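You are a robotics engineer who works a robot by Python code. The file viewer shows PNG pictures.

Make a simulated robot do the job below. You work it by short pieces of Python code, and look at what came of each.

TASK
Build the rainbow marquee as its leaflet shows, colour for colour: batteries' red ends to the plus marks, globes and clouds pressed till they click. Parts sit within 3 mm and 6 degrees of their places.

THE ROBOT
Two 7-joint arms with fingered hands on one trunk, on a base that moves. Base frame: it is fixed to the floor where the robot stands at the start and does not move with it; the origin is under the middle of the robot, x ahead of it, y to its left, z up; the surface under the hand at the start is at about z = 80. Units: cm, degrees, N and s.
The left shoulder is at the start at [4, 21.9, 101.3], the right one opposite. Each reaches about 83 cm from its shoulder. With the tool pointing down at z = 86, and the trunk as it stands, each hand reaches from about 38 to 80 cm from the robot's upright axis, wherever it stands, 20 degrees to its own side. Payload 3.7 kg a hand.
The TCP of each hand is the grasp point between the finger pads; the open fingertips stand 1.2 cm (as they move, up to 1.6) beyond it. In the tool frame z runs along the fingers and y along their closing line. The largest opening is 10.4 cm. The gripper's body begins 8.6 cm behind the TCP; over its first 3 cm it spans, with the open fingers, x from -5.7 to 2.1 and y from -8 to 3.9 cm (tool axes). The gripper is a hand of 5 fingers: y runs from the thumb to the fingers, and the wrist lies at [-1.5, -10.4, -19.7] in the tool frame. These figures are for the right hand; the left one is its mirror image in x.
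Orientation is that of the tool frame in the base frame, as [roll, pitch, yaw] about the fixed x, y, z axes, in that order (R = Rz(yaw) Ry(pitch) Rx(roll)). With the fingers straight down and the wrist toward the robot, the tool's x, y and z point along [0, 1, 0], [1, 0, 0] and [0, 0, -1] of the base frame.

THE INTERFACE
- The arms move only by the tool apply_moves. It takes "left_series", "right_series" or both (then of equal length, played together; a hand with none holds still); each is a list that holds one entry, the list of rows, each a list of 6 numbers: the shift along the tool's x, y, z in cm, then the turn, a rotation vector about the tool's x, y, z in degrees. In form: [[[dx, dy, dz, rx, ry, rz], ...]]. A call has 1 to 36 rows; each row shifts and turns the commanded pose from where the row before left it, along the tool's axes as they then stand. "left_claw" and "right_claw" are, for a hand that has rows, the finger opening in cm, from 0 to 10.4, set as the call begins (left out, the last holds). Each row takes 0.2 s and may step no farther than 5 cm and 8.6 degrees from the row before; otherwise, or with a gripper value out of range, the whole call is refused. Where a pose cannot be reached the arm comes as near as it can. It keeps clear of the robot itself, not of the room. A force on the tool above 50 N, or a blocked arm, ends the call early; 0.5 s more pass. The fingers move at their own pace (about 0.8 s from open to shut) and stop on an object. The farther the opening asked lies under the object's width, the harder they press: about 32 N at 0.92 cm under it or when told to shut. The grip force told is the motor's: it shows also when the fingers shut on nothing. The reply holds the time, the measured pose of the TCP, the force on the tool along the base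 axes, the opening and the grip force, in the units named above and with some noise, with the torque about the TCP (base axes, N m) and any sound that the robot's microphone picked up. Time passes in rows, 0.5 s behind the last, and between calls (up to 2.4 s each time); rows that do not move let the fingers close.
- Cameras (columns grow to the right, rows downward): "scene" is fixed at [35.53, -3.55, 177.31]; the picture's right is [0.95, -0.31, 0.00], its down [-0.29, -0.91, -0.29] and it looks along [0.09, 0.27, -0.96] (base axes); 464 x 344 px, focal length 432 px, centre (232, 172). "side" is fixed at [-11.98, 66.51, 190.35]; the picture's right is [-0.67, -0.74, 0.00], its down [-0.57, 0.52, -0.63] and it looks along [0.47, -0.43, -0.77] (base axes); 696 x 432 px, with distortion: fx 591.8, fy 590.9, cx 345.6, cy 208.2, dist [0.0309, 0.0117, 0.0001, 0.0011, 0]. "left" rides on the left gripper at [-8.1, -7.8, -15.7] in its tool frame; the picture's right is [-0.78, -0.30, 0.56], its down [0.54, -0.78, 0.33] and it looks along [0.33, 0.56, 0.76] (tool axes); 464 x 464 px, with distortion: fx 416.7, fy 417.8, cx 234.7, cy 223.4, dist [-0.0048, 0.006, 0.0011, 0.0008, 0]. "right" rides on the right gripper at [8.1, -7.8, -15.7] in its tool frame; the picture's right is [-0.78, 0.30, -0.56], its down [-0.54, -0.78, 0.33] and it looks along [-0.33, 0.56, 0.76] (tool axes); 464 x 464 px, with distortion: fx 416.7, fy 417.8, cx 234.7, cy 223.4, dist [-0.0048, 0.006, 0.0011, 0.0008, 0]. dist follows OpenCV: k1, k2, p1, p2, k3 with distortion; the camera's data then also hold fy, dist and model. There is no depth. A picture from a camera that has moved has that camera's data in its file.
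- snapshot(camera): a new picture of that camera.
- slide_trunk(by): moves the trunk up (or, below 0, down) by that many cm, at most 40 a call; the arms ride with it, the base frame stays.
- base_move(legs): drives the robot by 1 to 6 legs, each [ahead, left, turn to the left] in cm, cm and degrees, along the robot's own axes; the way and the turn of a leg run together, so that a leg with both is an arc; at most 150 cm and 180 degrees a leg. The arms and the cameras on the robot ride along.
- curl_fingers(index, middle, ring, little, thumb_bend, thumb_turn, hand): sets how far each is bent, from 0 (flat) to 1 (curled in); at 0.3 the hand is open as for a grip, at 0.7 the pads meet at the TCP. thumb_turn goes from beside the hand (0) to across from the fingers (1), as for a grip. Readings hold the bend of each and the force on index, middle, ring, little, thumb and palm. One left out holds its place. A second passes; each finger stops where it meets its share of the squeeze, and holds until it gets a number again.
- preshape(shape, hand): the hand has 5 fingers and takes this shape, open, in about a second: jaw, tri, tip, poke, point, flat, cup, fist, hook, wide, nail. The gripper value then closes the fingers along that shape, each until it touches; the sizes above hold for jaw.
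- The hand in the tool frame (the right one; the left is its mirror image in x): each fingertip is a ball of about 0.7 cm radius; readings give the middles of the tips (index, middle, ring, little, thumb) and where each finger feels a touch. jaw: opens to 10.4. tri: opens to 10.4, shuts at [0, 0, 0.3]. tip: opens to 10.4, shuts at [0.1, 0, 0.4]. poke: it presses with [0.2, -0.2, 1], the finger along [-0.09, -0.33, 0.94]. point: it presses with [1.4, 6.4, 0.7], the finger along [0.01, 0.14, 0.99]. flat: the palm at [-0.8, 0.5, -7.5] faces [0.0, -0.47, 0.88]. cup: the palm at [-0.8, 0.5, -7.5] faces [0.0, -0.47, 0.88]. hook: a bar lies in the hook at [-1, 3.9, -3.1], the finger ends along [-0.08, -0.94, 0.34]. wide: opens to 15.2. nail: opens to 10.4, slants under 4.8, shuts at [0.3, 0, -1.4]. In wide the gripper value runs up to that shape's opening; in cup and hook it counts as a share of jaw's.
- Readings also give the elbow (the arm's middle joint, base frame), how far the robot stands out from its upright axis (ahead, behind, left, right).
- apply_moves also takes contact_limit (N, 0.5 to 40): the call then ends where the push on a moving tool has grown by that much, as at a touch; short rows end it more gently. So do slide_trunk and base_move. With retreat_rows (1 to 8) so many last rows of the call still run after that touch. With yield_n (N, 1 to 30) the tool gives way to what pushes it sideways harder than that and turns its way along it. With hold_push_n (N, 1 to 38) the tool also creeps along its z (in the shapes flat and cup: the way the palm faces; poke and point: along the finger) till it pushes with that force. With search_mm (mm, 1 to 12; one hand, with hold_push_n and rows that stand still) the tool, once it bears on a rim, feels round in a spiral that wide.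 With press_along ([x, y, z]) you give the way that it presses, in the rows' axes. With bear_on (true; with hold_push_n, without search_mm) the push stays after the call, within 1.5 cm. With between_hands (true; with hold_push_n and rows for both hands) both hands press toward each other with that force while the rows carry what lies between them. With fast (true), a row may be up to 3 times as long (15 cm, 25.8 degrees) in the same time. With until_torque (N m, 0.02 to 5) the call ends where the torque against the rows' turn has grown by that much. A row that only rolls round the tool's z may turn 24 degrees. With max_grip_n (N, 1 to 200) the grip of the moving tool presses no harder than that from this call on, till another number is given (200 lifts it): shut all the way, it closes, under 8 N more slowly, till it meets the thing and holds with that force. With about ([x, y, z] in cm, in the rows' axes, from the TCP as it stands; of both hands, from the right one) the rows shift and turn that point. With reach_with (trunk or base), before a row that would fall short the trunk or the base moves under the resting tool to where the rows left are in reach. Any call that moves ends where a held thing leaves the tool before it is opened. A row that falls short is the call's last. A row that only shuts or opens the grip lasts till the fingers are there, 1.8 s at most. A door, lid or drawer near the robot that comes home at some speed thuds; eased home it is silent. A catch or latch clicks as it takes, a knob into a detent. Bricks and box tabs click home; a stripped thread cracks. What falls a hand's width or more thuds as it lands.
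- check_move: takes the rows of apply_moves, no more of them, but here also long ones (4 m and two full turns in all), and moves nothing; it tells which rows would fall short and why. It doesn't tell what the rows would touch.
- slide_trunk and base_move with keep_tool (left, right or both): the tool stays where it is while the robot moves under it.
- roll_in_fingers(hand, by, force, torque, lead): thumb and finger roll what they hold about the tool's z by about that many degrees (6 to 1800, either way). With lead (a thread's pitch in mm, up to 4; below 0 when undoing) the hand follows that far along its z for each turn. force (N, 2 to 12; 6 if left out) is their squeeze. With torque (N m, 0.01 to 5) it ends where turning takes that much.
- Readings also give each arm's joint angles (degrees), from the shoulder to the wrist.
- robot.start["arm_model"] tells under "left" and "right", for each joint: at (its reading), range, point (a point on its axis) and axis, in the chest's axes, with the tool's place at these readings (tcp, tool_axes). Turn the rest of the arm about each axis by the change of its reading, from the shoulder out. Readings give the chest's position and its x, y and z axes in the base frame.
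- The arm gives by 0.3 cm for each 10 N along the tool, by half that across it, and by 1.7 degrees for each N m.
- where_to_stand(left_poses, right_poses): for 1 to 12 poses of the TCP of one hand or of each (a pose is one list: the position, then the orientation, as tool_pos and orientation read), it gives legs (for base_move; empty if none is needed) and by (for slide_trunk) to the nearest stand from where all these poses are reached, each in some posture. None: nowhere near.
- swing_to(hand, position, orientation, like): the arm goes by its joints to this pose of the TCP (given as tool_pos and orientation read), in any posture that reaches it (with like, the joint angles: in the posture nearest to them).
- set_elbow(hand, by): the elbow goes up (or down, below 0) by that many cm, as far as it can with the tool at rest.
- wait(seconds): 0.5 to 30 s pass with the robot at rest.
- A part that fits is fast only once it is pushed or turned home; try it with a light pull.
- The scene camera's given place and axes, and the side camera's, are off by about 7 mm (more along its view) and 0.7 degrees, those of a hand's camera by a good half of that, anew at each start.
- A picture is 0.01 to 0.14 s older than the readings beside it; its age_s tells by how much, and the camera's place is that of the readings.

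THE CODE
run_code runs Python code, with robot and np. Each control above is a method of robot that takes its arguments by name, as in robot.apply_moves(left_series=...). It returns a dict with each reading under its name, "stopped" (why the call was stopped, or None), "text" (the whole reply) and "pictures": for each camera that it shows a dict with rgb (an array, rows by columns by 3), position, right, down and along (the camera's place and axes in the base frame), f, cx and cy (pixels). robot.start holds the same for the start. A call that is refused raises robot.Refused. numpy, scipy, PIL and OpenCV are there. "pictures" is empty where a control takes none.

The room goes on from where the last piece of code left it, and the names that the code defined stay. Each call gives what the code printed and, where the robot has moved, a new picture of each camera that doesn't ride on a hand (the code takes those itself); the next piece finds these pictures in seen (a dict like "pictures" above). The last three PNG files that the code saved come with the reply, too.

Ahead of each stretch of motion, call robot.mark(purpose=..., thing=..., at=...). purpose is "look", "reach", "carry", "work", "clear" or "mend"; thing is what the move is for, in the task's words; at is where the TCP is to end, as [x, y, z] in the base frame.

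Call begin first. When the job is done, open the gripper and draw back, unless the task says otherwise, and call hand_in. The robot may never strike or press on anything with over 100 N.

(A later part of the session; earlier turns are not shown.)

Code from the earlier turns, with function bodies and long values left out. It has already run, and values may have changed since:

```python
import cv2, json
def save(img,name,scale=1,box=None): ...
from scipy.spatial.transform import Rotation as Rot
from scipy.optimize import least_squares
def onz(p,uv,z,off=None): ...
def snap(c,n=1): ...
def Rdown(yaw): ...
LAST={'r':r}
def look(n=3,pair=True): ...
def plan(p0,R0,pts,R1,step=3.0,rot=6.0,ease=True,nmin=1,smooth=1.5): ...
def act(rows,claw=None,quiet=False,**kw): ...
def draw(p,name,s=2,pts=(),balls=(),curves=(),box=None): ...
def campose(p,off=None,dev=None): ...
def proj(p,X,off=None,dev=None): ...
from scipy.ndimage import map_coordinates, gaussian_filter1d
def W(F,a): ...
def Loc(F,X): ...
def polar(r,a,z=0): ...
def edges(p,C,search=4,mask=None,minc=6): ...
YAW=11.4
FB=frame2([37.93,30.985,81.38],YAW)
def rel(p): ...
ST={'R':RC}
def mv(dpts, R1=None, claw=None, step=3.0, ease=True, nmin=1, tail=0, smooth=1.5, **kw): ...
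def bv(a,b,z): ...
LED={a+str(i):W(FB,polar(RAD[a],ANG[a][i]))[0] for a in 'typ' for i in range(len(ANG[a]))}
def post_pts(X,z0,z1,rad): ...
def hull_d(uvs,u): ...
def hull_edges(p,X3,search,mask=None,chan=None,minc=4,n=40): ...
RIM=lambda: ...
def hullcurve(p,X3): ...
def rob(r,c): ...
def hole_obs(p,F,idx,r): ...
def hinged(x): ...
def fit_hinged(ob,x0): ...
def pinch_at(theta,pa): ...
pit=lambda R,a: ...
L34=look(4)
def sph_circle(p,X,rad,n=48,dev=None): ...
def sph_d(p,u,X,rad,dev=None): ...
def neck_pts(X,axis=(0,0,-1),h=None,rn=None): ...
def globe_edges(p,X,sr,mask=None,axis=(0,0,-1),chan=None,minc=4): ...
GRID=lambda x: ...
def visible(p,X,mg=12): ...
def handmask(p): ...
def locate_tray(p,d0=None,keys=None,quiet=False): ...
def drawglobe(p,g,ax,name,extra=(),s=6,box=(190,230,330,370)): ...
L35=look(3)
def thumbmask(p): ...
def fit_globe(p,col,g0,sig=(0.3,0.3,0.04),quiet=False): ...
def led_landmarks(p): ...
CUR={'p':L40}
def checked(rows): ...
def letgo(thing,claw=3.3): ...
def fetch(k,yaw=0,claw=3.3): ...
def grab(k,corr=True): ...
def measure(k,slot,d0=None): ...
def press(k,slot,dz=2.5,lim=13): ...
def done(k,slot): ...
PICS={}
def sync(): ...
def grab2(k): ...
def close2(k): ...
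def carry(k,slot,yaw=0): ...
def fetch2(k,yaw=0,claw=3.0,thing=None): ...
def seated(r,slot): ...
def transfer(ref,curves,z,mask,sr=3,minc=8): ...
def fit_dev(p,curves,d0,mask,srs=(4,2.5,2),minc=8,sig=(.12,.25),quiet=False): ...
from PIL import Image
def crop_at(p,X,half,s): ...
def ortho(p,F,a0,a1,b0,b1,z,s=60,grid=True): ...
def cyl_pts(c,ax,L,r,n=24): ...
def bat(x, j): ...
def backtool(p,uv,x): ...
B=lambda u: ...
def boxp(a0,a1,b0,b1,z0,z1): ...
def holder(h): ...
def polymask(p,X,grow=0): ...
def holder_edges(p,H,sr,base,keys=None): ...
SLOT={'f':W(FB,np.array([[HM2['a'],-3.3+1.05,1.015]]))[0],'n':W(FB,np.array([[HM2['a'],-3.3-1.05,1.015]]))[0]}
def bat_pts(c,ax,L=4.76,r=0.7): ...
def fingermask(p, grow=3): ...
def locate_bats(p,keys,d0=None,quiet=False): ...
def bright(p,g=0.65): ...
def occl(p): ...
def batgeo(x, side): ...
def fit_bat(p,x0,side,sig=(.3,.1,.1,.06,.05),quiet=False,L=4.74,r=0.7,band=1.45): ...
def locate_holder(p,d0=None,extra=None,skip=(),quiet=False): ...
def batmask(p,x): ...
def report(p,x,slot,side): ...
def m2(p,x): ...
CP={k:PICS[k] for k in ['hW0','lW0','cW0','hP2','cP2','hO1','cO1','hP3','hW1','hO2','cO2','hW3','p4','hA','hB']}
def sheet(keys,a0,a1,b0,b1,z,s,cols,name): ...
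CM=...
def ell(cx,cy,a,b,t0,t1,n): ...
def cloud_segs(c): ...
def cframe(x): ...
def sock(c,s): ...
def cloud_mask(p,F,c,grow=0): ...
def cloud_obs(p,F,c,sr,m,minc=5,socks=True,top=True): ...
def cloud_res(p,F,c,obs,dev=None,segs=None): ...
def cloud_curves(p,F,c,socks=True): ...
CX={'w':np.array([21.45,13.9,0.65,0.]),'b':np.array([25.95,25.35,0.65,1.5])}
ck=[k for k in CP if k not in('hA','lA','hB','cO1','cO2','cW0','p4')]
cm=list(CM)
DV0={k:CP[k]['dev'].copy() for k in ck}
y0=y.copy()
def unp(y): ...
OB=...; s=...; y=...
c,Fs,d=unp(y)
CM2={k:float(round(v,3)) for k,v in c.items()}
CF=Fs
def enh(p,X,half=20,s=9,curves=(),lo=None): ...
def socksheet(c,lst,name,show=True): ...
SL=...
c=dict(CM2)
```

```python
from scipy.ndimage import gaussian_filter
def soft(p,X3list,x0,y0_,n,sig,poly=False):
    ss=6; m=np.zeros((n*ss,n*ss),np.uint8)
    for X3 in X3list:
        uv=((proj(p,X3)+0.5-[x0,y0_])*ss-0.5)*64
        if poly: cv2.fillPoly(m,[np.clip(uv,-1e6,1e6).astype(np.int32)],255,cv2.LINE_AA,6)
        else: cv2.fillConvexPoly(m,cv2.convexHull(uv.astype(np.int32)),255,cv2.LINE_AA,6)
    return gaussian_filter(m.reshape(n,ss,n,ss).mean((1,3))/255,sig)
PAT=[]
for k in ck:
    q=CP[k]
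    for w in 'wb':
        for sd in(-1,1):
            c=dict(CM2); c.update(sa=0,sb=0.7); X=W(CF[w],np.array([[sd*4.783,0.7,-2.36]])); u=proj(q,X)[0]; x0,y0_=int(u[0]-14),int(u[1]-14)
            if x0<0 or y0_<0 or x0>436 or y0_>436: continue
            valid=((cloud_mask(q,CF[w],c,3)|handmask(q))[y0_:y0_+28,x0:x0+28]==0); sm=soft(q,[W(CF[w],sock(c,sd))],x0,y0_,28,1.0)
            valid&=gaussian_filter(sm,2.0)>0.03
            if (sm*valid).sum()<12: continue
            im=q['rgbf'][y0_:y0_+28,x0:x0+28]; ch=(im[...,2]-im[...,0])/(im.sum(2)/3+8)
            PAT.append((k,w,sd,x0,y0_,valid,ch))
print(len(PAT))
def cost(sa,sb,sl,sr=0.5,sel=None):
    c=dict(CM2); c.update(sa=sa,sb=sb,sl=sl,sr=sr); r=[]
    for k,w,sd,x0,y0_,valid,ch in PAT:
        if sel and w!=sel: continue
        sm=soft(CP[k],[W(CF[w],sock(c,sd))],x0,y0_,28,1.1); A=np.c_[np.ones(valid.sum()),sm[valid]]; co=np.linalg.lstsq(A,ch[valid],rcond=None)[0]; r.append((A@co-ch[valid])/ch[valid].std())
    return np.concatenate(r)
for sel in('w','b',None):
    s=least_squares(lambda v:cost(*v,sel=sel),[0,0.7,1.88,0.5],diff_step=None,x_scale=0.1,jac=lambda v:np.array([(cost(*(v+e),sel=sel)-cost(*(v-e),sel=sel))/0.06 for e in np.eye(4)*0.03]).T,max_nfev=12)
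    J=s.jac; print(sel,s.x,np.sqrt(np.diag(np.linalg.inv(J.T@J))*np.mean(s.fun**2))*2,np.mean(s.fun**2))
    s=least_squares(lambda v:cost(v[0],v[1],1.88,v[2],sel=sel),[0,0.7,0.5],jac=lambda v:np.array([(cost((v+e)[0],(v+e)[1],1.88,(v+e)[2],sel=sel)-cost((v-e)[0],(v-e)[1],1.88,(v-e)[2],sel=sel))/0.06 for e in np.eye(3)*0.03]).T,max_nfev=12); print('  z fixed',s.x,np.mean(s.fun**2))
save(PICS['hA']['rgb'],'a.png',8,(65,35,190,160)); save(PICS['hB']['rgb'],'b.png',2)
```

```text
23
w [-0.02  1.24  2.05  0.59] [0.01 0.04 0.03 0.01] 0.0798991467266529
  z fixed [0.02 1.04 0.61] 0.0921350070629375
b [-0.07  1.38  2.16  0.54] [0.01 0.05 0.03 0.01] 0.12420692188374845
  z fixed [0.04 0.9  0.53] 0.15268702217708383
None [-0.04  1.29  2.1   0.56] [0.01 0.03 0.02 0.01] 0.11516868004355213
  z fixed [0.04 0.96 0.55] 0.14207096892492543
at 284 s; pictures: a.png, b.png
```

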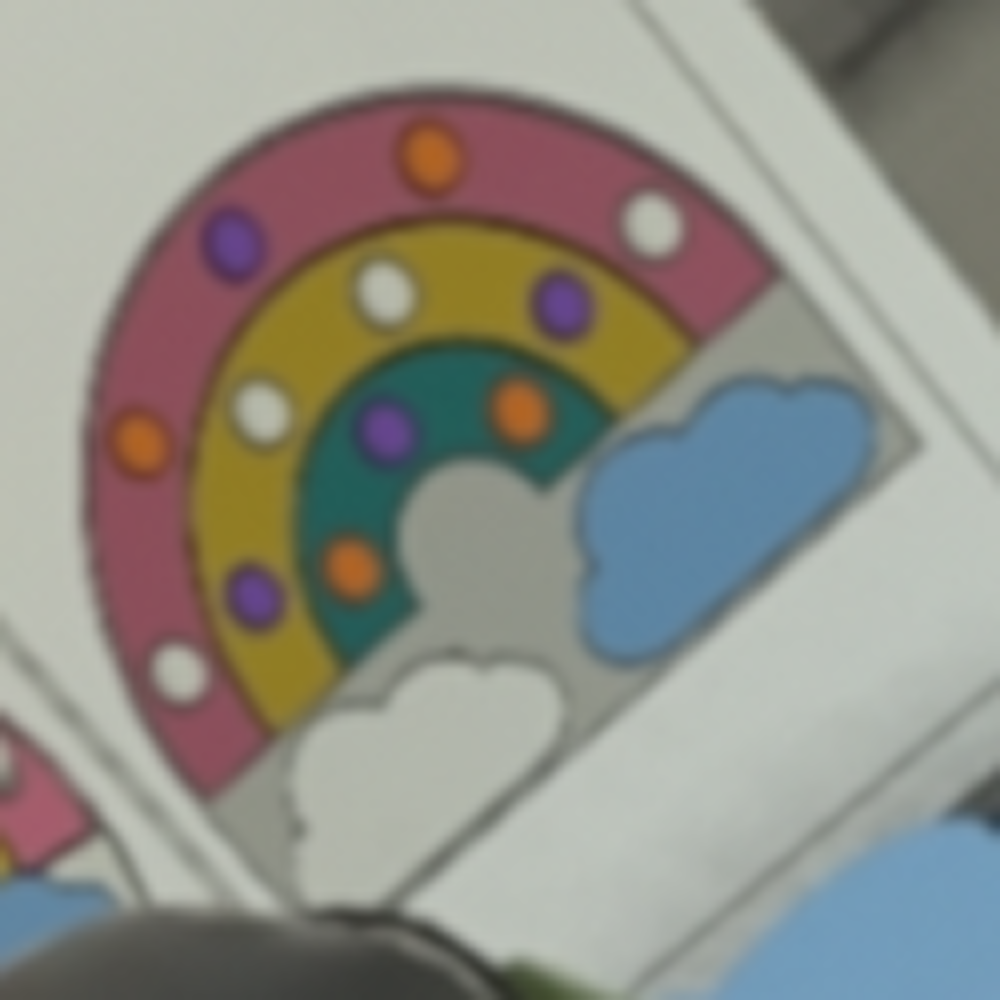

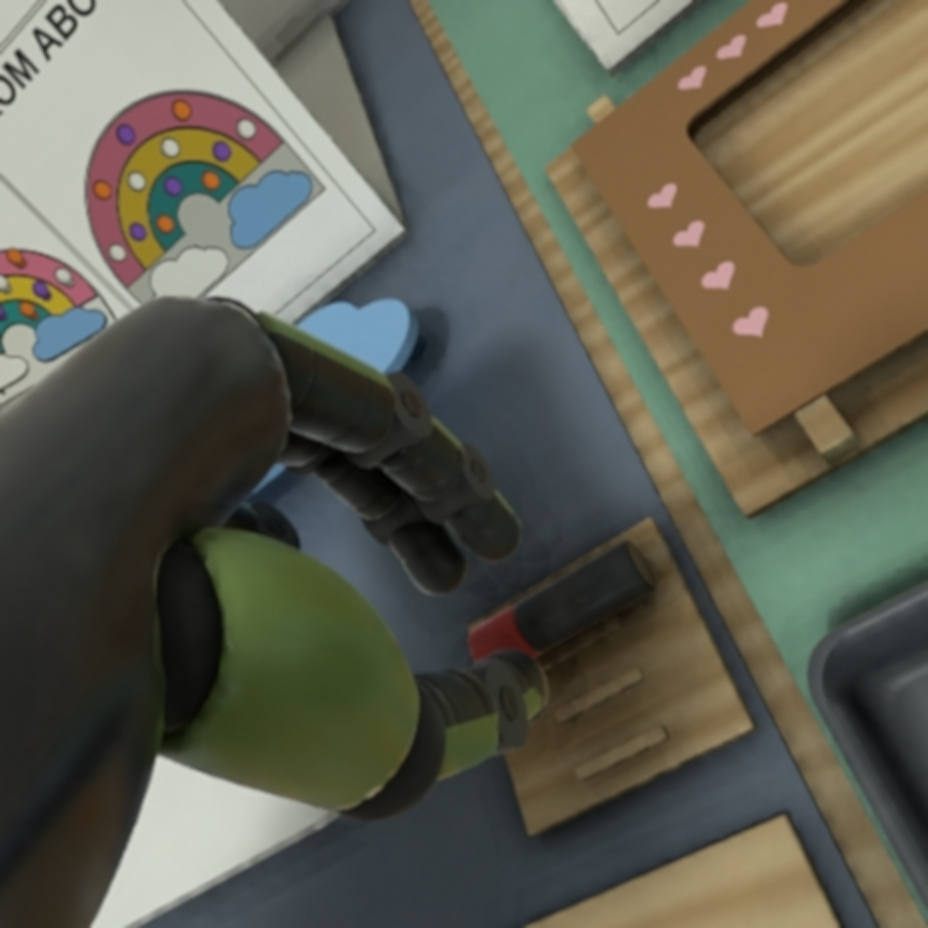

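```python
GP8={'p0':(178,672),'p1':(139,443),'p2':(233,245),'p3':(433,157),'p4':(651,225),'y0':(254,598),'y1':(261,412),'y2':(385,292),'y3':(562,305),'t0':(352,570),'t1':(386,433),'t2':(520,412)}
gb={k:Loc(FB,LED[k])[0] for k in GP8}
def refine_blob(q,u,r=4.6):
    im=q['rgbf']; u=np.array(u,float)
    for it in range(6):
        yy,xx=np.mgrid[int(u[1])-7:int(u[1])+9,int(u[0])-7:int(u[0])+9]; d=np.hypot(xx-u[0],yy-u[1]); pa=im[yy,xx]
        ci=pa[d<1.6].mean(0); ring=pa[(d>3.6)&(d<5.2)].mean(0); v=ci-ring; w=np.clip((pa-ring)@v/(v@v)-0.35,0,0.4)*(d<r); u=np.array([(w*xx).sum(),(w*yy).sum()])/w.sum()
    return u
def leafframe(x):
    Rm=FB[0]@Rot.from_rotvec(np.radians([x[3],0,0])).as_matrix()@Rot.from_rotvec(np.radians([0,x[4],x[5]])).as_matrix(); return (Rm*x[6],x[:3])
q=PICS['hA']; U={k:refine_blob(q,np.array(v)/8+[65,35]-0.5) for k,v in GP8.items()}
GB=np.array([gb[k]*[1,1,0] for k in U]); UU=np.array(list(U.values()))
Wl=lambda F,X:X@F[0].T+F[1]
x0=np.array([74,15,85,60,0,0,0.33])
s=least_squares(lambda x:np.r_[(proj(q,Wl(leafframe(x),GB))-UU).ravel(),(x[6]-0.33)*0.1,(x[3]-60)*0.1,x[4]*0.3,x[5]*0.3],x0); print(s.x,np.abs(s.fun[:-4]).mean())
LF=leafframe(s.x)
def leaf_ortho(q,LF,name,curves):
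    S_=36; A,B_=np.meshgrid(np.arange(-15,15,1/S_),np.arange(15,-8,-1/S_)); u=proj(q,Wl(LF,np.c_[A.ravel(),B_.ravel(),0*A.ravel()])).reshape(A.shape+(2,)).astype(np.float32)
    im=cv2.remap(np.clip(q['rgbf']*1.2,0,255).astype(np.uint8),u[...,0],u[...,1],cv2.INTER_CUBIC).copy()
    for C in curves: cv2.polylines(im,[(np.c_[(C[:,0]+15)*S_,(15-C[:,1])*S_]*8).astype(np.int32)],False,(255,0,0),1,cv2.LINE_AA,3)
    Image.fromarray(im).save(name)
OUTL=np.vstack([s_[0] for s_ in cloud_segs(CM2)])
leaf_ortho(q,LF,'a.png',[OUTL+[sg*6.98,-3.3-1.15,0] for sg in(-1,1)]+[Loc(FB,RIM())]+[gb[k]+polar(1.02,np.arange(0,361,20)) for k in gb]+[np.array([[-13.5,0,0],[13.5,0,0]])])
```

```text
[76.34 11.98 84.73 59.87  0.12 -0.06  0.33] 0.03750504412976744
at 284 s; pictures: a.png
```

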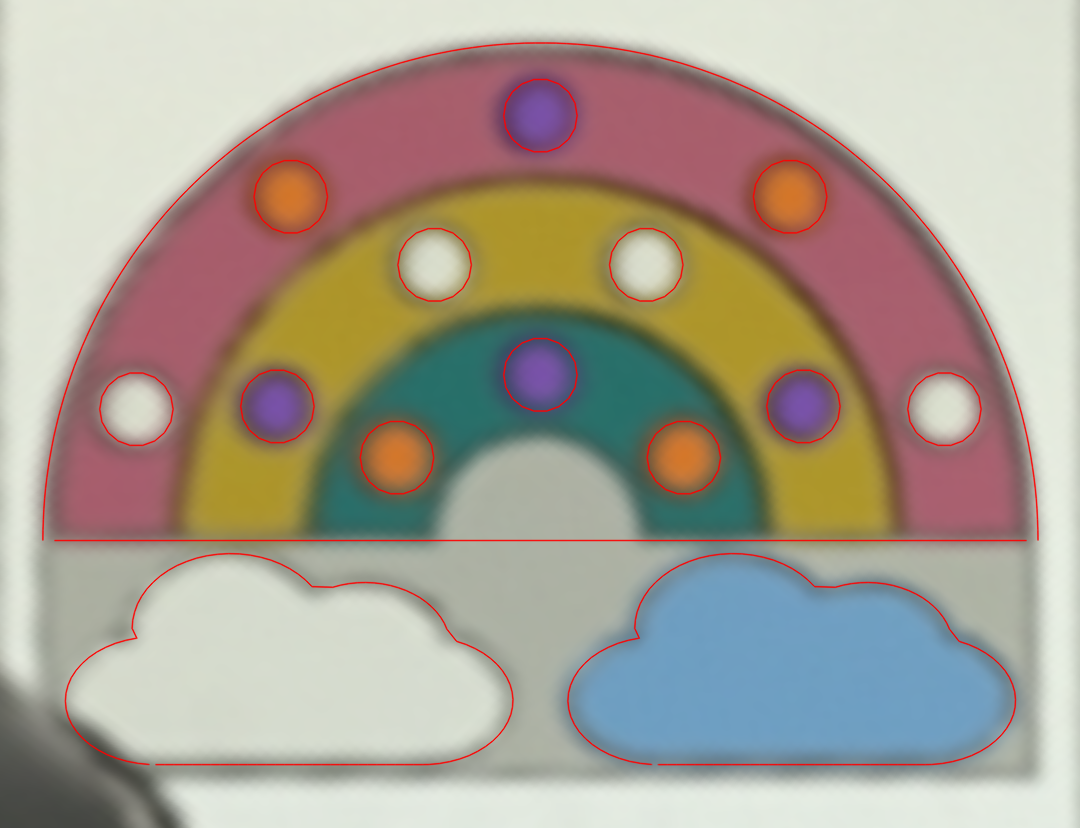

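```python
for key in('hA','lA','cA','hB','uA'):
    q=PICS[key]; 
    try:
        s=None; x=np.array([76.34,11.98,84.73,59.87,0.12,-0.06,0.33])
        for it in range(2):
            U=np.array([refine_blob(q,u) for u in proj(q,Wl(leafframe(x),GB))])
            s=least_squares(lambda x:np.r_[rob((proj(q,Wl(leafframe(x),GB))-U).ravel(),0.3),(x[6]-0.33)*0.1,(x[3]-60)*0.1,x[4]*0.3,x[5]*0.3],x); x=s.x
        LF=leafframe(x); m=handmask(q); res=[]
        for sg,chan in((-1,None),(1,np.array([-1,0,1.]))):
            Pn=[];Nn=[];Dn=[]
            for P_,N in cloud_segs(CM2):
                for pt,n in zip(P_[2:-2],N[2:-2]):
                    ss=np.arange(-0.9,0.91,0.03); X=pt+[sg*6.98,-4.45,0]+np.outer(ss,n); u=proj(q,Wl(LF,X))
                    if m[int(u[30,1]),int(u[30,0])]: continue
                    pr=np.stack([map_coordinates(q['rgbf'][...,c],[u[:,1],u[:,0]],order=3,prefilter=True) for c in range(3)],1)
                    if chan is None:
                        j=pr.mean(1)[12:-12].argmin()+12
                    else: j=np.gradient(gaussian_filter1d(pr@chan,2))[12:-12].argmin()+12
                    Nn.append(n[:2]); Dn.append(ss[j])
            A=np.c_[np.array(Nn),np.ones(len(Nn))]; o=least_squares(lambda v:rob(A@v-Dn,0.04),np.zeros(3)).x; res.append(o.round(3).tolist())
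        print(key,np.abs(s.fun[:-4]).mean().round(2),res)
    except Exception as ex: print(key,ex)
# blue pegs
allp=[('L%d'%i,globals()['L%d'%i]) for i in range(5,41) if 'L%d'%i in globals()]+[(k,v) for k,v in PICS.items() if v['name']=='left']
for a0 in(2.2,11.76):
    X=np.array([a0,-3.3]); OBS=[]
    for k,q in allp:
        if q.get('dev') is None or not visible(q,W(FB,np.array([[a0,-3.3,0.6]]))[0],12): continue
        e=hull_edges(q,W(FB,post_pts(X,0,1.22,0.29)),3.5,handmask(q),[0.7,0.3,0],minc=12)
        if len(e)>28: 
            o=least_squares(lambda v:rob(hull_d(proj(q,W(FB,post_pts(v,0,1.22,0.29))),e),0.5),X); OBS.append((k,o.x.round(2).tolist(),np.median(np.abs(o.fun)).round(2)))
    print(OBS)
```

```text
hA 0.04 [[-0.095, -0.012, 0.109], [-0.024, 0.022, -0.112]]
lA 0.03 [[-0.142, 0.002, 0.123], [-0.044, 0.007, -0.117]]
cA 0.03 [[-0.145, -0.0, 0.117], [-0.046, 0.015, -0.109]]
hB 0.03 [[-0.059, -0.016, 0.088], [-0.02, 0.024, -0.116]]
uA 0.03 [[-0.054, -0.003, 0.102], [-0.006, 0.002, -0.123]]
[('L23', [2.22, -3.3], np.float64(0.16)), ('L24', [2.23, -3.3], np.float64(0.15)), ('L26', [2.21, -3.28], np.float64(0.14)), ('L27', [2.21, -3.29], np.float64(0.1)), ('L28', [2.2, -3.29], np.float64(0.24)), ('L29', [2.29, -3.39], np.float64(0.17)), ('L30', [2.19, -3.28], np.float64(0.25)), ('L31', [2.2, -3.28], np.float64(0.21)), ('L38', [2.2, -3.34], np.float64(0.15)), ('L39', [2.2, -3.3], np.float64(0.12)), ('L40', [2.17, -3.3], np.float64(0.16))]
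[('L23', [11.81, -3.29], np.float64(0.11)), ('L24', [11.81, -3.28], np.float64(0.09)), ('L25', [11.81, -3.26], np.float64(0.11)), ('y3', [11.74, -3.31], np.float64(0.1))]
at 284 s; pictures: none, as the robot has not moved
```

```python
CM2.update(sa=0.0,sb=1.15,sr=0.55,sl=1.97)
R0_=Rdown(YAW)
def grip_pose(F,da=-1.6):   # tool pose for the edge grip on a cloud with frame F (origin on the top face)
    R=F[0]@FB[0].T@R0_; mid=W(F,np.array([[da,(3.97-1.777)/2-0.05,-0.24]]))[0]; return mid-R@np.array([0,0,0.36]),R
def locate_cloud(p,w,d0=None,quiet=False,others=()):
    d0=np.array([-0.1,0.05,-0.05,0,0,0.1]) if d0 is None else d0.copy(); p['dev']=d0.copy(); m=hmask(p)
    for sr in(7,3,2):
        OB=[(k,cloud_obs(p,CF[k],CM2,sr,m,socks=False)) for k in (w,)+tuple(others)]
        s=least_squares(lambda d:np.r_[rob(np.concatenate([cloud_res(p,CF[k],CM2,o,d) for k,o in OB]),0.5 if sr<5 else 2),1.2*(d-d0)/np.array([.15]*3+[.25]*3)],p['dev']); p['dev']=s.x
    if not quiet: print('cloud fit n',len(s.fun)-6,'med',np.median(np.abs(s.fun[:-6])).round(2),s.x)
def hmask(p):
    m,cap=fingermask(p,5); tp=p['tips']
    for t in tp[:2]:
        pip=np.array([t[0],0.62*t[1]+2.5,-3.2]); cap(t,0.5*(t+pip)+[0,0.25,0.1],0.85); cap(0.5*(t+pip)+[0,0.25,0.1],pip,0.95); cap(pip,[t[0],3.0,-7.6],1.1)
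    t=tp[4]; ip=np.array([t[0],0.85*t[1]-1.2,-1.8]); cap(t,ip,0.95); cap(ip,[0.3,0.5*t[1]-2.2,-5.5],1.15)
    cv2.fillPoly(m,[np.array([[0,190],[75,140],[125,143],[152,180],[152,285],[205,330],[218,380],[205,430],[175,455],[60,464],[0,464]])],1)
    return m
tW,RW=grip_pose(CF['w']); tBl,RBl=grip_pose(CF['b']); print(tW,tBl)
t0=np.array(LAST['r']['left_tool_pos'])-[0,0,0.1]; sync()
robot.mark(purpose='reach',thing='white cloud',at=list(tW))
rows=plan(t0,ST['R'],[np.r_[t0[:2],87.3],np.r_[tW[:2],86.6],tW+[0.1,0,2.0]],RW,step=3.0,smooth=2.0)
r=act(checked(rows),claw=6.8); ST['R']=RW
p=look(5); CUR['p']=p; PICS['hCw']=p; print(p['tips'].round(2).tolist()); locate_cloud(p,'w',others=('b',))
t,R=rel(p); print('to go',FB[0].T@(tW-t),Rot.from_matrix(RW@R.T).as_rotvec()*57.3)
q=bright(p,0.9); q['rgbf']=q['rgbf']*(1-0.35*hmask(p)[...,None]); q['rgb']=q['rgbf'].astype(np.uint8)
draw(q,'a.png',2,curves=cloud_curves(p,CF['w'],CM2)+cloud_curves(p,CF['b'],CM2))
PICS['sideC']=snap('side',8); PICS['sceneC']=snap('scene',8)
u=proj(PICS['sideC'],SLOT['f'])[0].astype(int); save(PICS['sideC']['rgb'],'b.png',7,(u[0]-70,u[1]-90,u[0]+80,u[1]+50))
```

```text
[56.17 14.37 82.36] [68.2  12.07 82.35]
t 288.4 stop None pos [56.32, 14.34, 84.42] [-179.7, 0.1, 101.5] F [0.8, -0.3, 0.2] T [0.04, -0.03, -0.01] w 6.8 g 0.0 [0.0, 0.1, 0.0, 0.0, 0.0, 0.0] {"left joints allow a turn about the tool's z of": [130.0, -110.0]}
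[[-0.86, 4.1, 0.38], [0.95, 4.13, 0.35], [2.53, -0.7, -5.55], [3.73, -0.85, -6.16], [0.0, -4.25, 0.24]]
cloud fit n 213 med 0.15 [ 0.04 -0.1  -0.03  0.11  0.02 -0.08]
to go [-0.1  -0.08 -1.98] [-0.01 -0.46 -0.27]
at 288 s; pictures: scene, side, a.png, b.png
```

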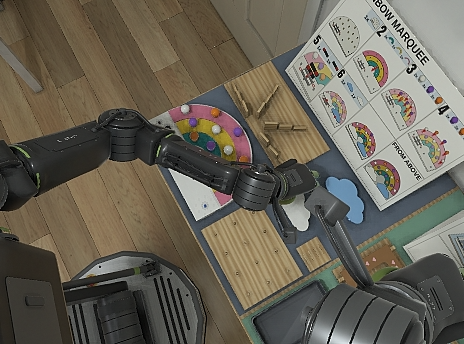

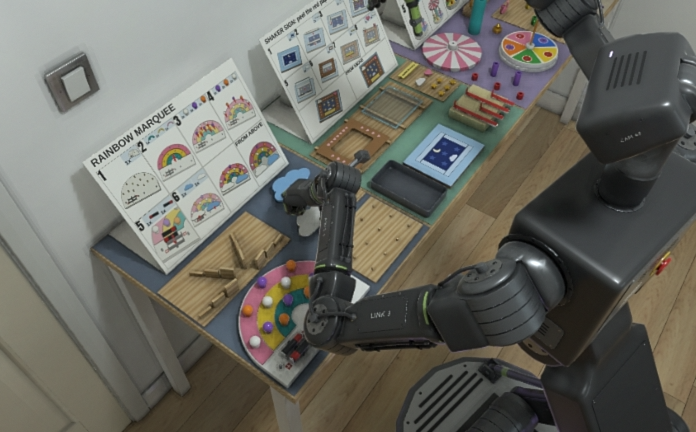

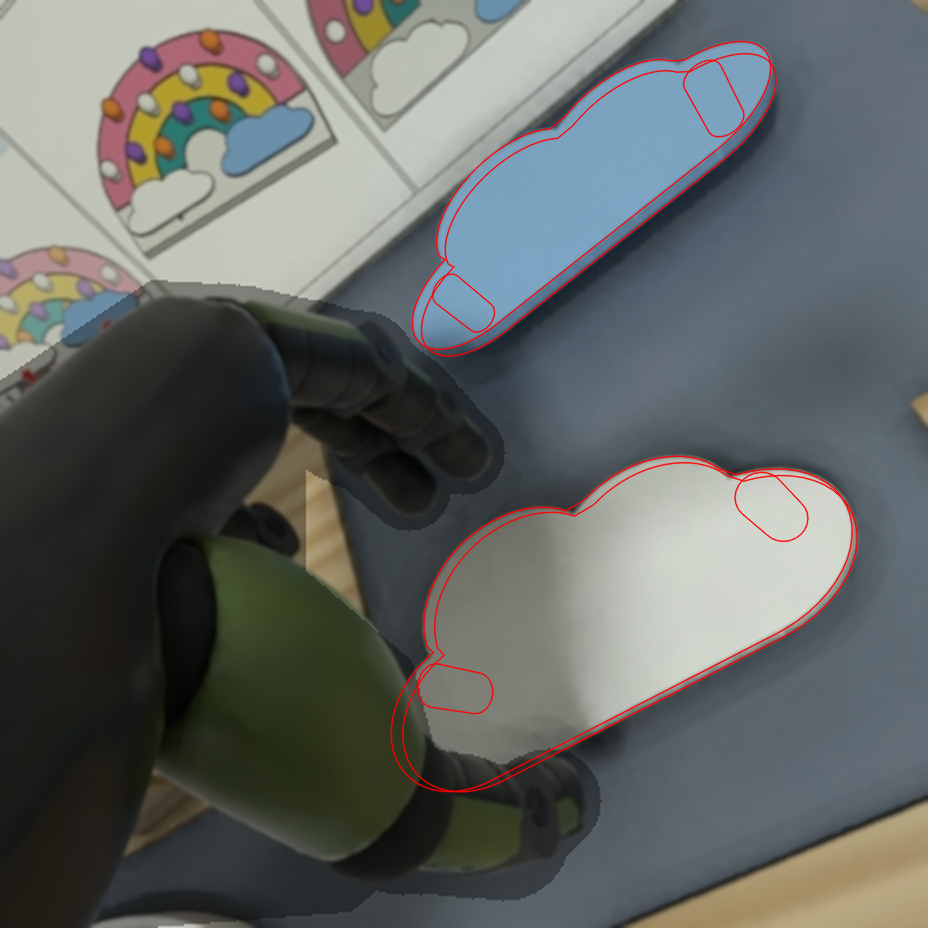

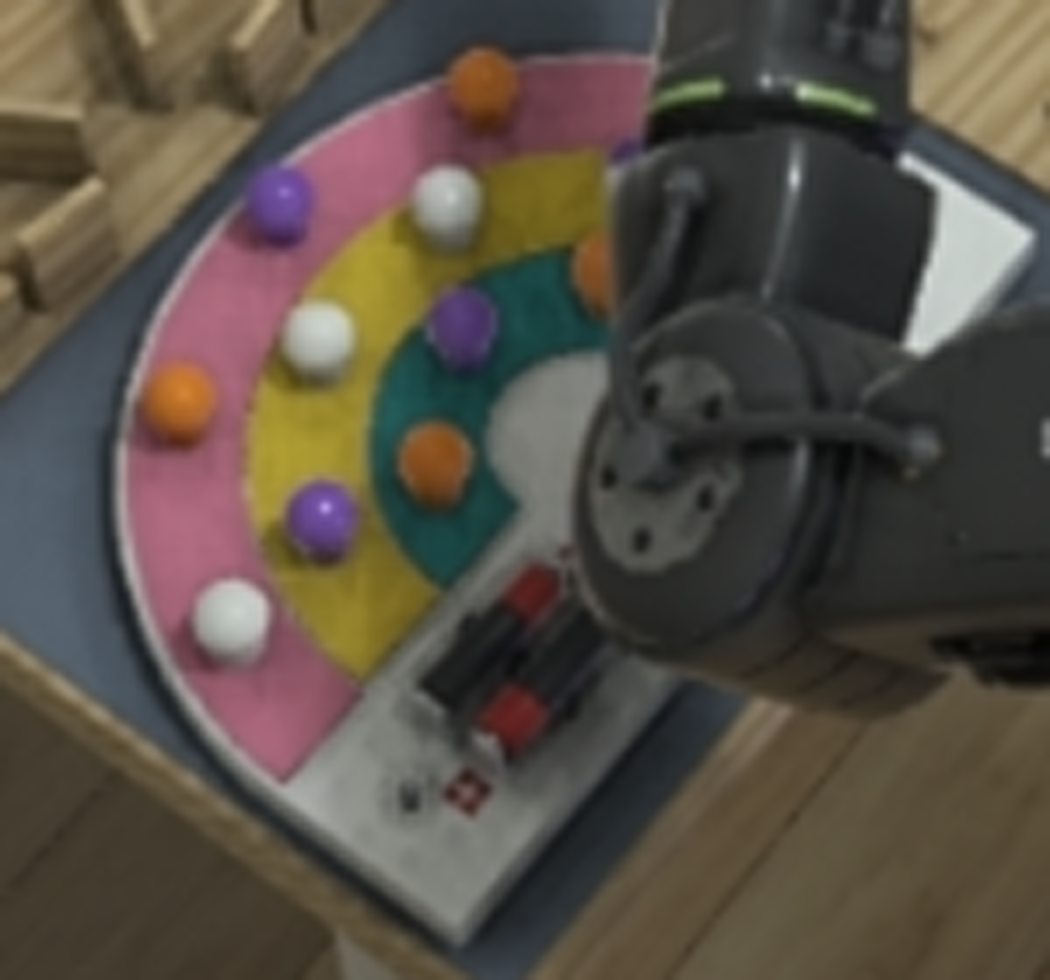

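```python
def cloud_tips(p,F): 
    t,R=rel(p); return np.round(Loc(F,t+p['tips'][[0,1,4]]@R.T),2).tolist()
t,R=rel(CUR['p'])
r=mv(tW-t-[0,0,0.04],step=0.9,quiet=False)
d0=CUR['p']['dev']; p=look(5); CUR['p']=p; locate_cloud(p,'w',d0,others=('b',)); print('tips in the cloud frame',cloud_tips(p,CF['w']))
draw(p,'a.png',2,curves=cloud_curves(p,CF['w'],CM2,False))
```

```text
t 289.6 stop None pos [56.15, 14.53, 82.26] [-179.7, 0.1, 101.4] F [-0.5, 0.1, -0.5] T [-0.05, 0.01, 0.0] w 6.8 g 0.1 [0.0, 0.0, 0.0, 0.0, 0.0, 0.0] {"left joints allow a turn about the tool's z of": [130.0, -100.0]}
cloud fit n 221 med 0.11 [-0.14 -0.16 -0.05  0.1   0.06 -0.02]
tips in the cloud frame [[-0.86, 5.13, -0.41], [-2.67, 5.15, -0.38], [-1.68, -3.22, -0.22]]
at 290 s; pictures: scene, side, a.png
```

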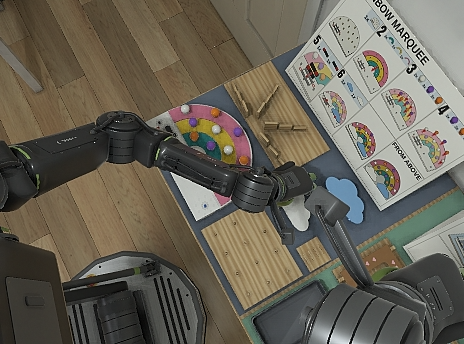

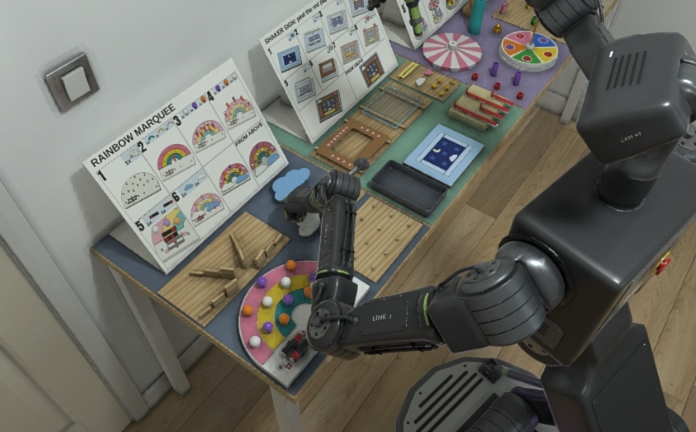

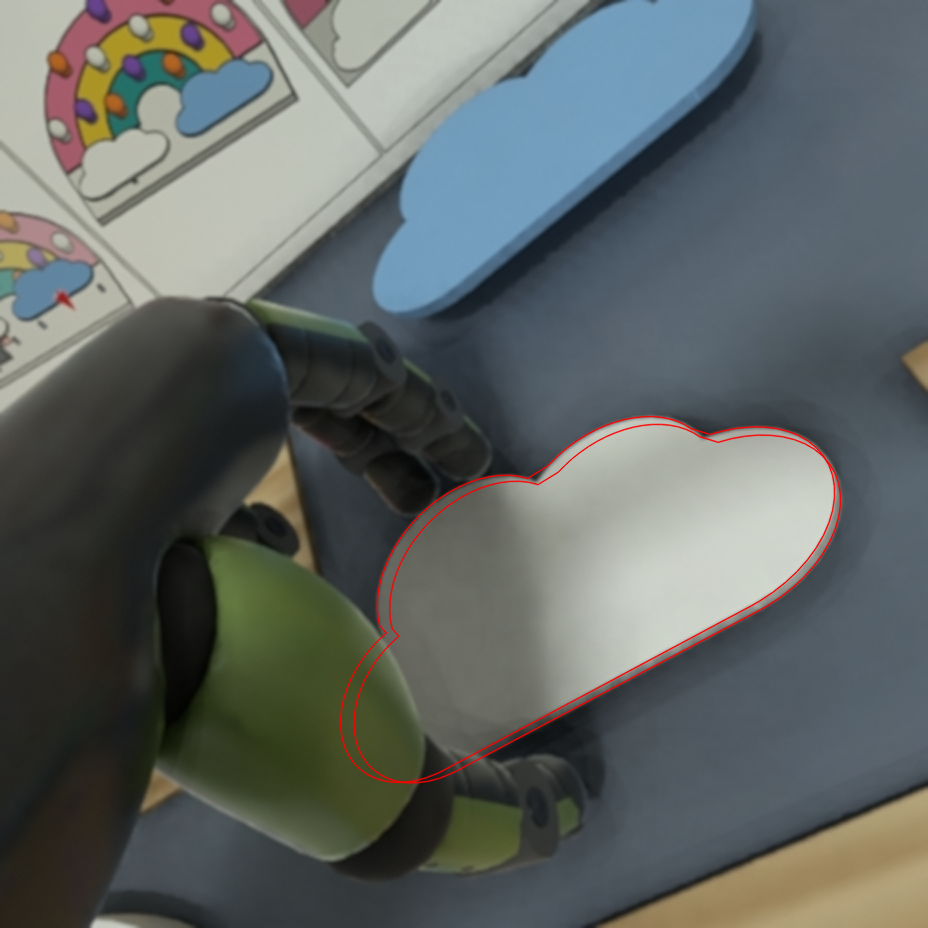

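```python
def fit_cloud(p,F0,sig=(.4,.4,.25,4,4,4),quiet=False,extra=None):
    m=hmask(p); m=m if extra is None else m|extra; x=np.zeros(6); piv=W(F0,np.array([[-1.6,1.1,-0.24]]))[0]
    def pert(x):
        D=Rot.from_rotvec(FB[0]@np.radians(x[3:])).as_matrix(); return (D@F0[0],piv+D@(F0[1]-piv)+FB[0]@x[:3])
    for sr in(6,3,2):
        o=cloud_obs(p,pert(x),CM2,sr,m,socks=False,minc=3)
        s=least_squares(lambda x:np.r_[rob(cloud_res(p,pert(x),CM2,o),0.4 if sr<5 else 1.5),x/np.array(sig)],x); x=s.x
    if not quiet: print('cloud pose change (a,b,z, about a,b,z)',x,'n',len(s.fun)-6,'med',np.median(np.abs(s.fun[:-6])).round(2),'sd',(np.sqrt(np.diag(np.linalg.inv(s.jac.T@s.jac)))*0.5).round(2))
    return pert(x)
def totool(p,F): t,R=rel(p); return (R.T@F[0],R.T@(F[1]-t))
def ofTool(p,G): t,R=rel(p); return (R@G[0],t+R@G[1])
r=act([[0.]*6]*4,claw=0,max_grip_n=12)
d0=CUR['p']['dev']; p=look(5); CUR['p']=p; locate_cloud(p,'b',d0); Fw=fit_cloud(p,CF['w']); print('tips',cloud_tips(p,Fw)); GW=totool(p,Fw)
draw(p,'a.png',2,curves=cloud_curves(p,Fw,CM2,False))
```

```text
t 291.3 stop None pos [56.16, 14.56, 82.27] [-179.7, 0.1, 101.5] F [-0.1, -0.2, -0.7] T [-0.02, 0.01, -0.01] w 3.86 g 12.0 [8.2, 0.2, 0.0, 0.0, 9.5, 0.0] {'left_mean force': [0.05, -0.1, 0.2], 'left_touch': [[-0.98, 3.1, -1.29], [0.63, 2.95, -1.35], None, None, [0.11, -2.38, 0.13]], "left joints allow a turn about the tool's z of": [130.0, -100.0]}
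cloud fit n 137 med 0.07 [-0.18 -0.16 -0.06  0.06  0.02 -0.01]
cloud pose change (a,b,z, about a,b,z) [ 0.07  0.5  -0.05  0.04  0.44 -4.57] n 51 med 0.11 sd [0.01 0.03 0.09 1.14 0.88 0.35]
tips [[-1.04, 3.22, -0.36], [-2.78, 2.36, -0.26], [-1.6, -2.4, -0.26]]
at 291 s; pictures: scene, side, a.png
```

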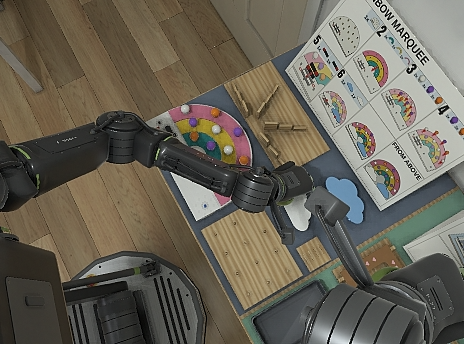

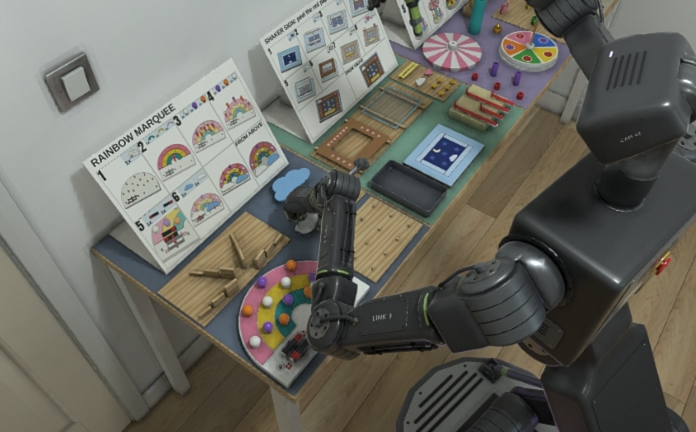

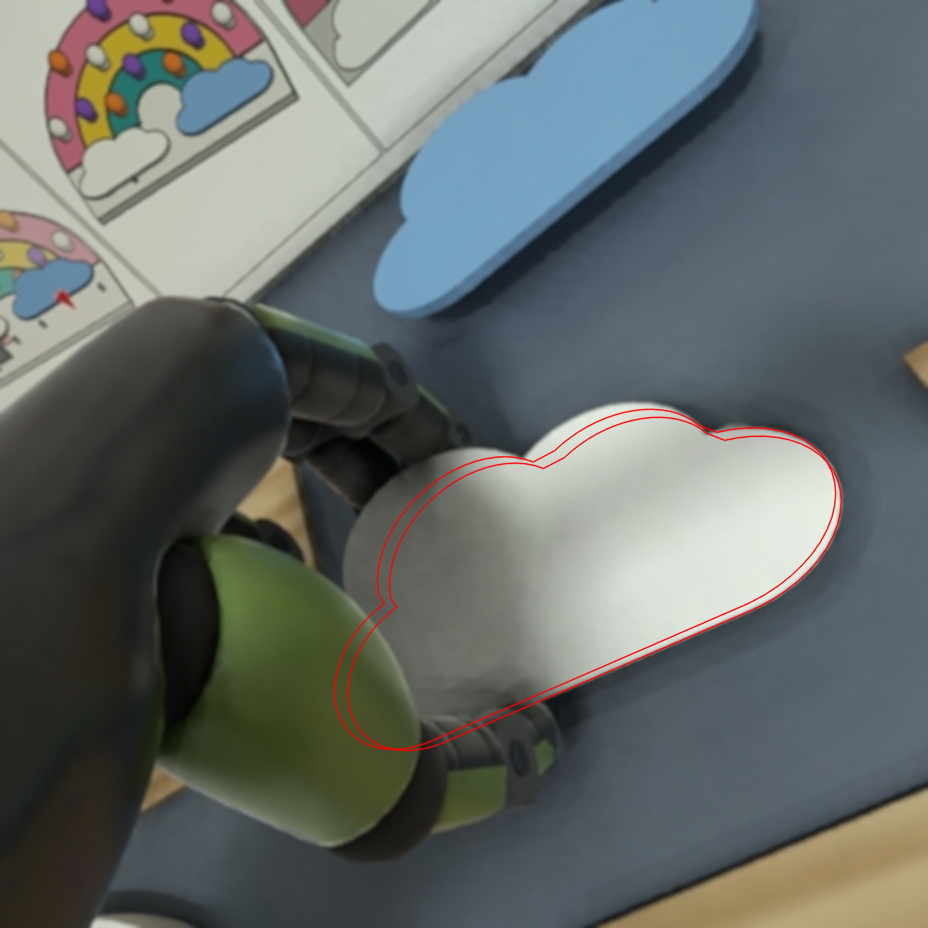

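```python
p=CUR['p']; print(p['tips'].round(2).tolist())
piv=W(CF['w'],np.array([[-1.6,-1.78,-0.24]]))[0]
best=None
for ang in(12,16,20):
    D=Rot.from_rotvec(FB[0]@np.radians([ang,0,-3])).as_matrix(); F0=(D@CF['w'][0],piv+D@(CF['w'][1]-piv)+bv(0,0.55,0.1))
    F1=fit_cloud(p,F0,sig=(.6,.6,.6,8,8,8)); F1=fit_cloud(p,F1,sig=(.6,.6,.6,8,8,8))
    print(ang,'rot',np.degrees(Rot.from_matrix(FB[0].T@F1[0]).as_rotvec()).round(1),'origin',Loc(FB,F1[1])[0].round(2))
Fw=F1; GW=totool(p,Fw); t,R=rel(p)
print('tips',cloud_tips(p,Fw),'touch',np.round(Loc(Fw,t+np.array([[-0.98,3.1,-1.29],[0.63,2.95,-1.35],[0.11,-2.38,0.13]])@R.T),2).tolist())
print('socket bottoms',[W(Fw,sock(CM2,s))[:,2].min().round(2) for s in(-1,1)],'were',W(CF['w'],sock(CM2,1))[:,2].min().round(2))
draw(p,'a.png',2,curves=cloud_curves(p,Fw,CM2,True))
q=snap('side',6); u=proj(q,Fw[1])[0].astype(int); draw(q,'b.png',9,box=(u[0]-50,u[1]-45,u[0]+50,u[1]+45),curves=cloud_curves(q,Fw,CM2,False))
```

```text
[[-0.93, 2.65, 0.39], [0.87, 1.94, 0.28], [2.41, -0.7, -6.21], [3.62, -0.79, -6.77], [0.1, -2.9, 0.32]]
cloud pose change (a,b,z, about a,b,z) [-0.06 -0.4   0.85 -0.98 -9.85 -4.27] n 32 med 0.1 sd [0.02 0.02 0.06 1.8  0.49 0.3 ]
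cloud pose change (a,b,z, about a,b,z) [ 0.16 -0.06  0.17 -0.83  1.18  0.11] n 30 med 0.07 sd [0.02 0.02 0.06 1.71 0.48 0.38]
12 rot [10.4 -9.1 -6.4] origin [21.56 13.36  2.6 ]
cloud pose change (a,b,z, about a,b,z) [-0.05 -0.11 -0.2   1.73  6.66  0.32] n 53 med 0.11 sd [0.01 0.01 0.03 1.18 0.85 0.39]
cloud pose change (a,b,z, about a,b,z) [-0.01 -0.01  0.01 -0.83  0.32  0.31] n 68 med 0.08 sd [0.01 0.02 0.05 1.91 0.38 0.22]
16 rot [16.7  7.1 -3.6] origin [21.51 13.77  1.03]
cloud pose change (a,b,z, about a,b,z) [-0.19 -0.07 -0.21 -3.89 -3.81  1.04] n 15 med 0.1 sd [0.05 0.11 0.17 2.56 2.   1.12]
cloud pose change (a,b,z, about a,b,z) [ 0.13 -0.17  0.5  -1.6  -4.97 -5.27] n 28 med 0.09 sd [0.02 0.02 0.04 2.5  1.41 0.32]
20 rot [14.5 -9.3 -6. ] origin [21.41 13.46  2.17]
tips [[-1.42, 3.1, -2.43], [-3.08, 2.3, -1.84], [-1.73, -2.3, -0.82]] touch [[-1.18, 3.98, -0.95], [-2.73, 3.72, -0.57], [-1.77, -1.75, -0.77]]
socket bottoms [np.float64(80.64), np.float64(82.05)] were 79.78
at 291 s; pictures: a.png, b.png
```

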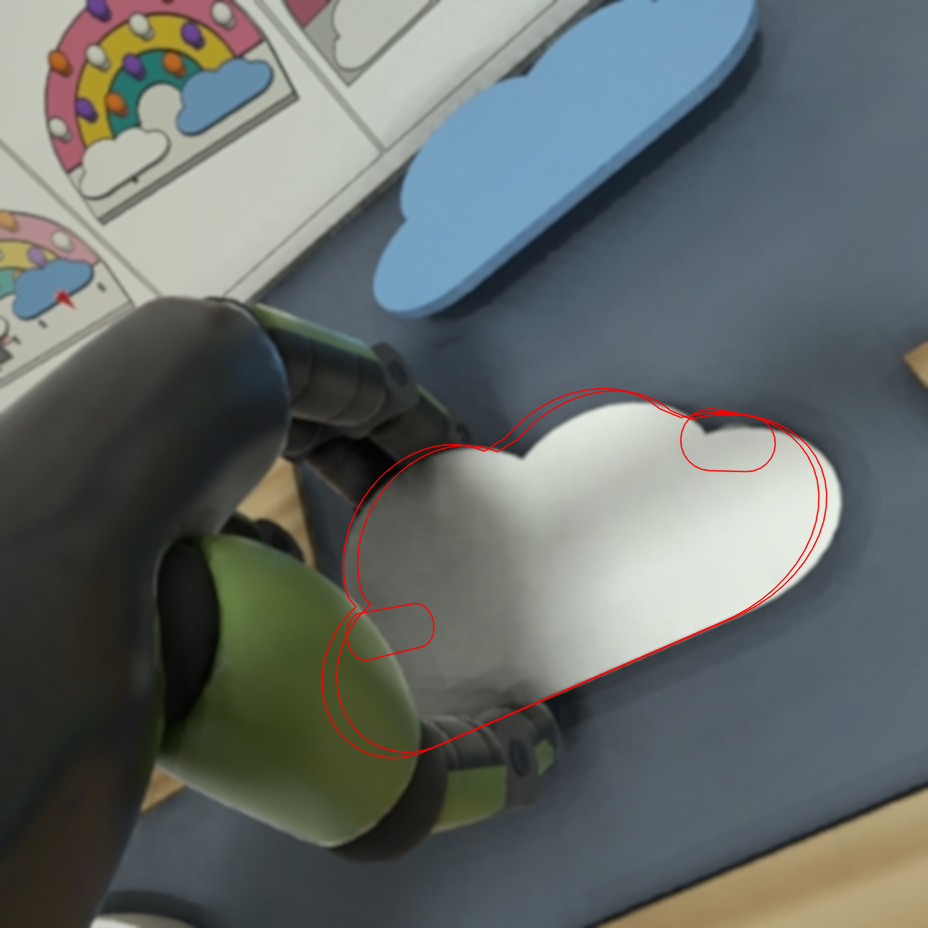

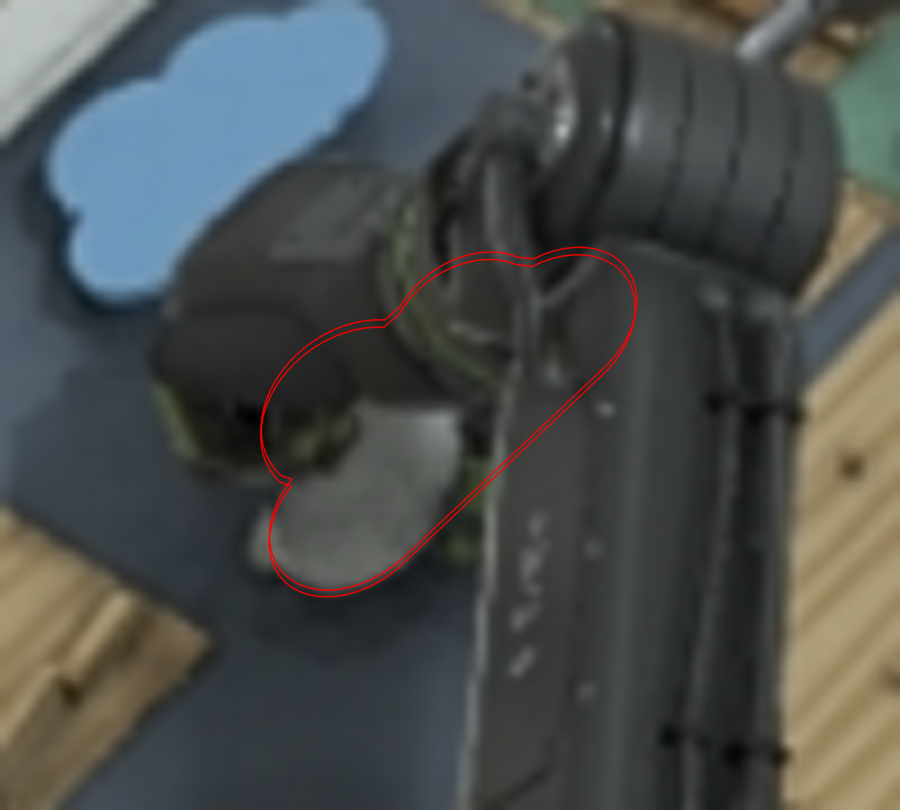

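```python
def csd(c,xy):
    def e(cx,cy,a,b):
        u=(xy[:,0]-cx)/a; v=(xy[:,1]-cy)/b; k=np.hypot(u,v)+1e-9; return (k-1)*k/np.hypot(u/a,v/b)
    x=np.abs(xy[:,0]); box=np.maximum(x-c['c1'],np.abs(xy[:,1])-c['rb'])
    return np.min([box,e(c['c1'],0,c['ra'],c['rb']),e(-c['c1'],0,c['ra'],c['rb']),e(c['x2'],c['y2'],c['a2'],c['b2']),e(c['x3'],c['y3'],c['a3'],c['b3'])],0)
def rays(p,U):
    Rc,tc=campose(p); pts=np.array([onz(p,u,70.) for u in U]).reshape(-1,3); d=pts-tc; return tc,d/np.linalg.norm(d,axis=1)[:,None]
def silres(F,tc,D,c):
    o=Loc(F,tc)[0]; d=D@F[0]; out=[]
    for z in np.linspace(0,-c['th'],3):
        s=(z-o[2])/d[:,2]; out.append(csd(c,o[:2]+s[:,None]*d[:,:2]))
    return np.min(out,0)
def contour_pts(p,seed,blue=False,thr=None,mask=None):
    im=p['rgbf']; g=gaussian_filter(im[...,2]-im[...,0],0.6) if blue else gaussian_filter(im[...,0]-0.62*im[...,2],0.6)
    m=(g>thr).astype(np.uint8)
    if mask is not None: m[mask>0]=0
    n,lab=cv2.connectedComponents(m); m=(lab==lab[int(seed[1]),int(seed[0])]).astype(np.uint8)
    C=max(cv2.findContours(m,cv2.RETR_EXTERNAL,cv2.CHAIN_APPROX_NONE)[0],key=len)[:,0].astype(float); C=gaussian_filter1d(C,2,axis=0,mode='wrap'); T=np.gradient(C,axis=0); N=np.c_[T[:,1],-T[:,0]]; N/=np.linalg.norm(N,axis=1)[:,None]+1e-9
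    s=np.arange(-3,3.01,0.25); out=[]; md=None if mask is None else cv2.dilate(mask,np.ones((7,7),np.uint8))
    for c_,n_ in zip(C[::3],N[::3]):
        if md is not None and md[int(c_[1]),int(c_[0])]: continue
        q=c_+np.outer(s,n_)
        if q.min()<2 or q.max()>461: continue
        pr=np.stack([map_coordinates(im[...,k],[q[:,1],q[:,0]],order=1) for k in range(3)],1); gr=np.linalg.norm(gaussian_filter1d(pr,2,axis=0,order=1),axis=1); j=gr[2:-2].argmax()+2; out.append(q[j])
    return np.array(out)
def fit_sil(p,U,F0,sig=(1,1,1,15,15,15),quiet=False):
    tc,D=rays(p,U); piv=W(F0,np.array([[-1.6,1.1,-0.24]]))[0]
    def pert(x):
        Dm=Rot.from_rotvec(FB[0]@np.radians(x[3:])).as_matrix(); return (Dm@F0[0],piv+Dm@(F0[1]-piv)+FB[0]@x[:3])
    x=np.zeros(6)
    for c_ in(3,0.5):
        s=least_squares(lambda x:np.r_[rob(silres(pert(x),tc,D,CM2)*22,c_),x/np.array(sig)],x); x=s.x
    F=pert(x)
    if not quiet: print('rot',np.degrees(Rot.from_matrix(FB[0].T@F[0]).as_rotvec()).round(1),'origin',Loc(FB,F[1])[0].round(2),'n',len(U),'med',np.median(np.abs(s.fun[:-6])).round(2),'sd',(np.sqrt(np.diag(np.linalg.inv(s.jac.T@s.jac)))*0.4).round(2))
    return F
p=CUR['p']; im=p['rgbf']; print([(im[v,u].round()).tolist() for u,v in[(190,290),(200,240),(300,280),(300,360),(260,210),(215,215),(180,240)]])
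tm=np.zeros((464,464),np.uint8); cv2.fillPoly(tm,[np.array([[0,250],[140,268],[176,292],[200,322],[212,355],[262,346],[284,358],[284,420],[0,464]])],1)
U=contour_pts(p,(300,280),thr=26,mask=tm)
D=Rot.from_rotvec(FB[0]@np.radians([16,6,-3])).as_matrix(); F0=(D@CF['w'][0],piv+D@(CF['w'][1]-piv)+bv(0,0.5,0.1))
Fw=fit_sil(p,U,F0); GW=totool(p,Fw); t,R=rel(p)
print('tips',cloud_tips(p,Fw),'touch',np.round(Loc(Fw,t+np.array([[-0.98,3.1,-1.29],[0.63,2.95,-1.35],[0.11,-2.38,0.13]])@R.T),2).tolist())
print('socket bottoms',[W(Fw,sock(CM2,s))[:,2].min().round(2) for s in(-1,1)],'were',W(CF['w'],sock(CM2,1))[:,2].min().round(2))
draw(p,'a.png',3,box=(130,150,450,420),curves=cloud_curves(p,Fw,CM2,True),pts=[onz(p,u,82) for u in U[::4]])
```

```text
[[92.0, 94.0, 88.0], [54.0, 56.0, 51.0], [193.0, 198.0, 190.0], [70.0, 78.0, 84.0], [73.0, 83.0, 90.0], [41.0, 43.0, 40.0], [28.0, 30.0, 27.0]]
rot [16.5  7.  -3.6] origin [21.51 13.77  1.04] n 154 med 0.08 sd [0.   0.01 0.02 0.76 0.22 0.13]
tips [[-0.89, 3.06, -1.65], [-2.65, 2.27, -1.54], [-1.66, -2.31, -0.07]] touch [[-1.07, 3.97, -0.18], [-2.67, 3.72, -0.26], [-1.72, -1.76, -0.05]]
socket bottoms [np.float64(80.86), np.float64(79.62)] were 79.78
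at 291 s; pictures: a.png
```

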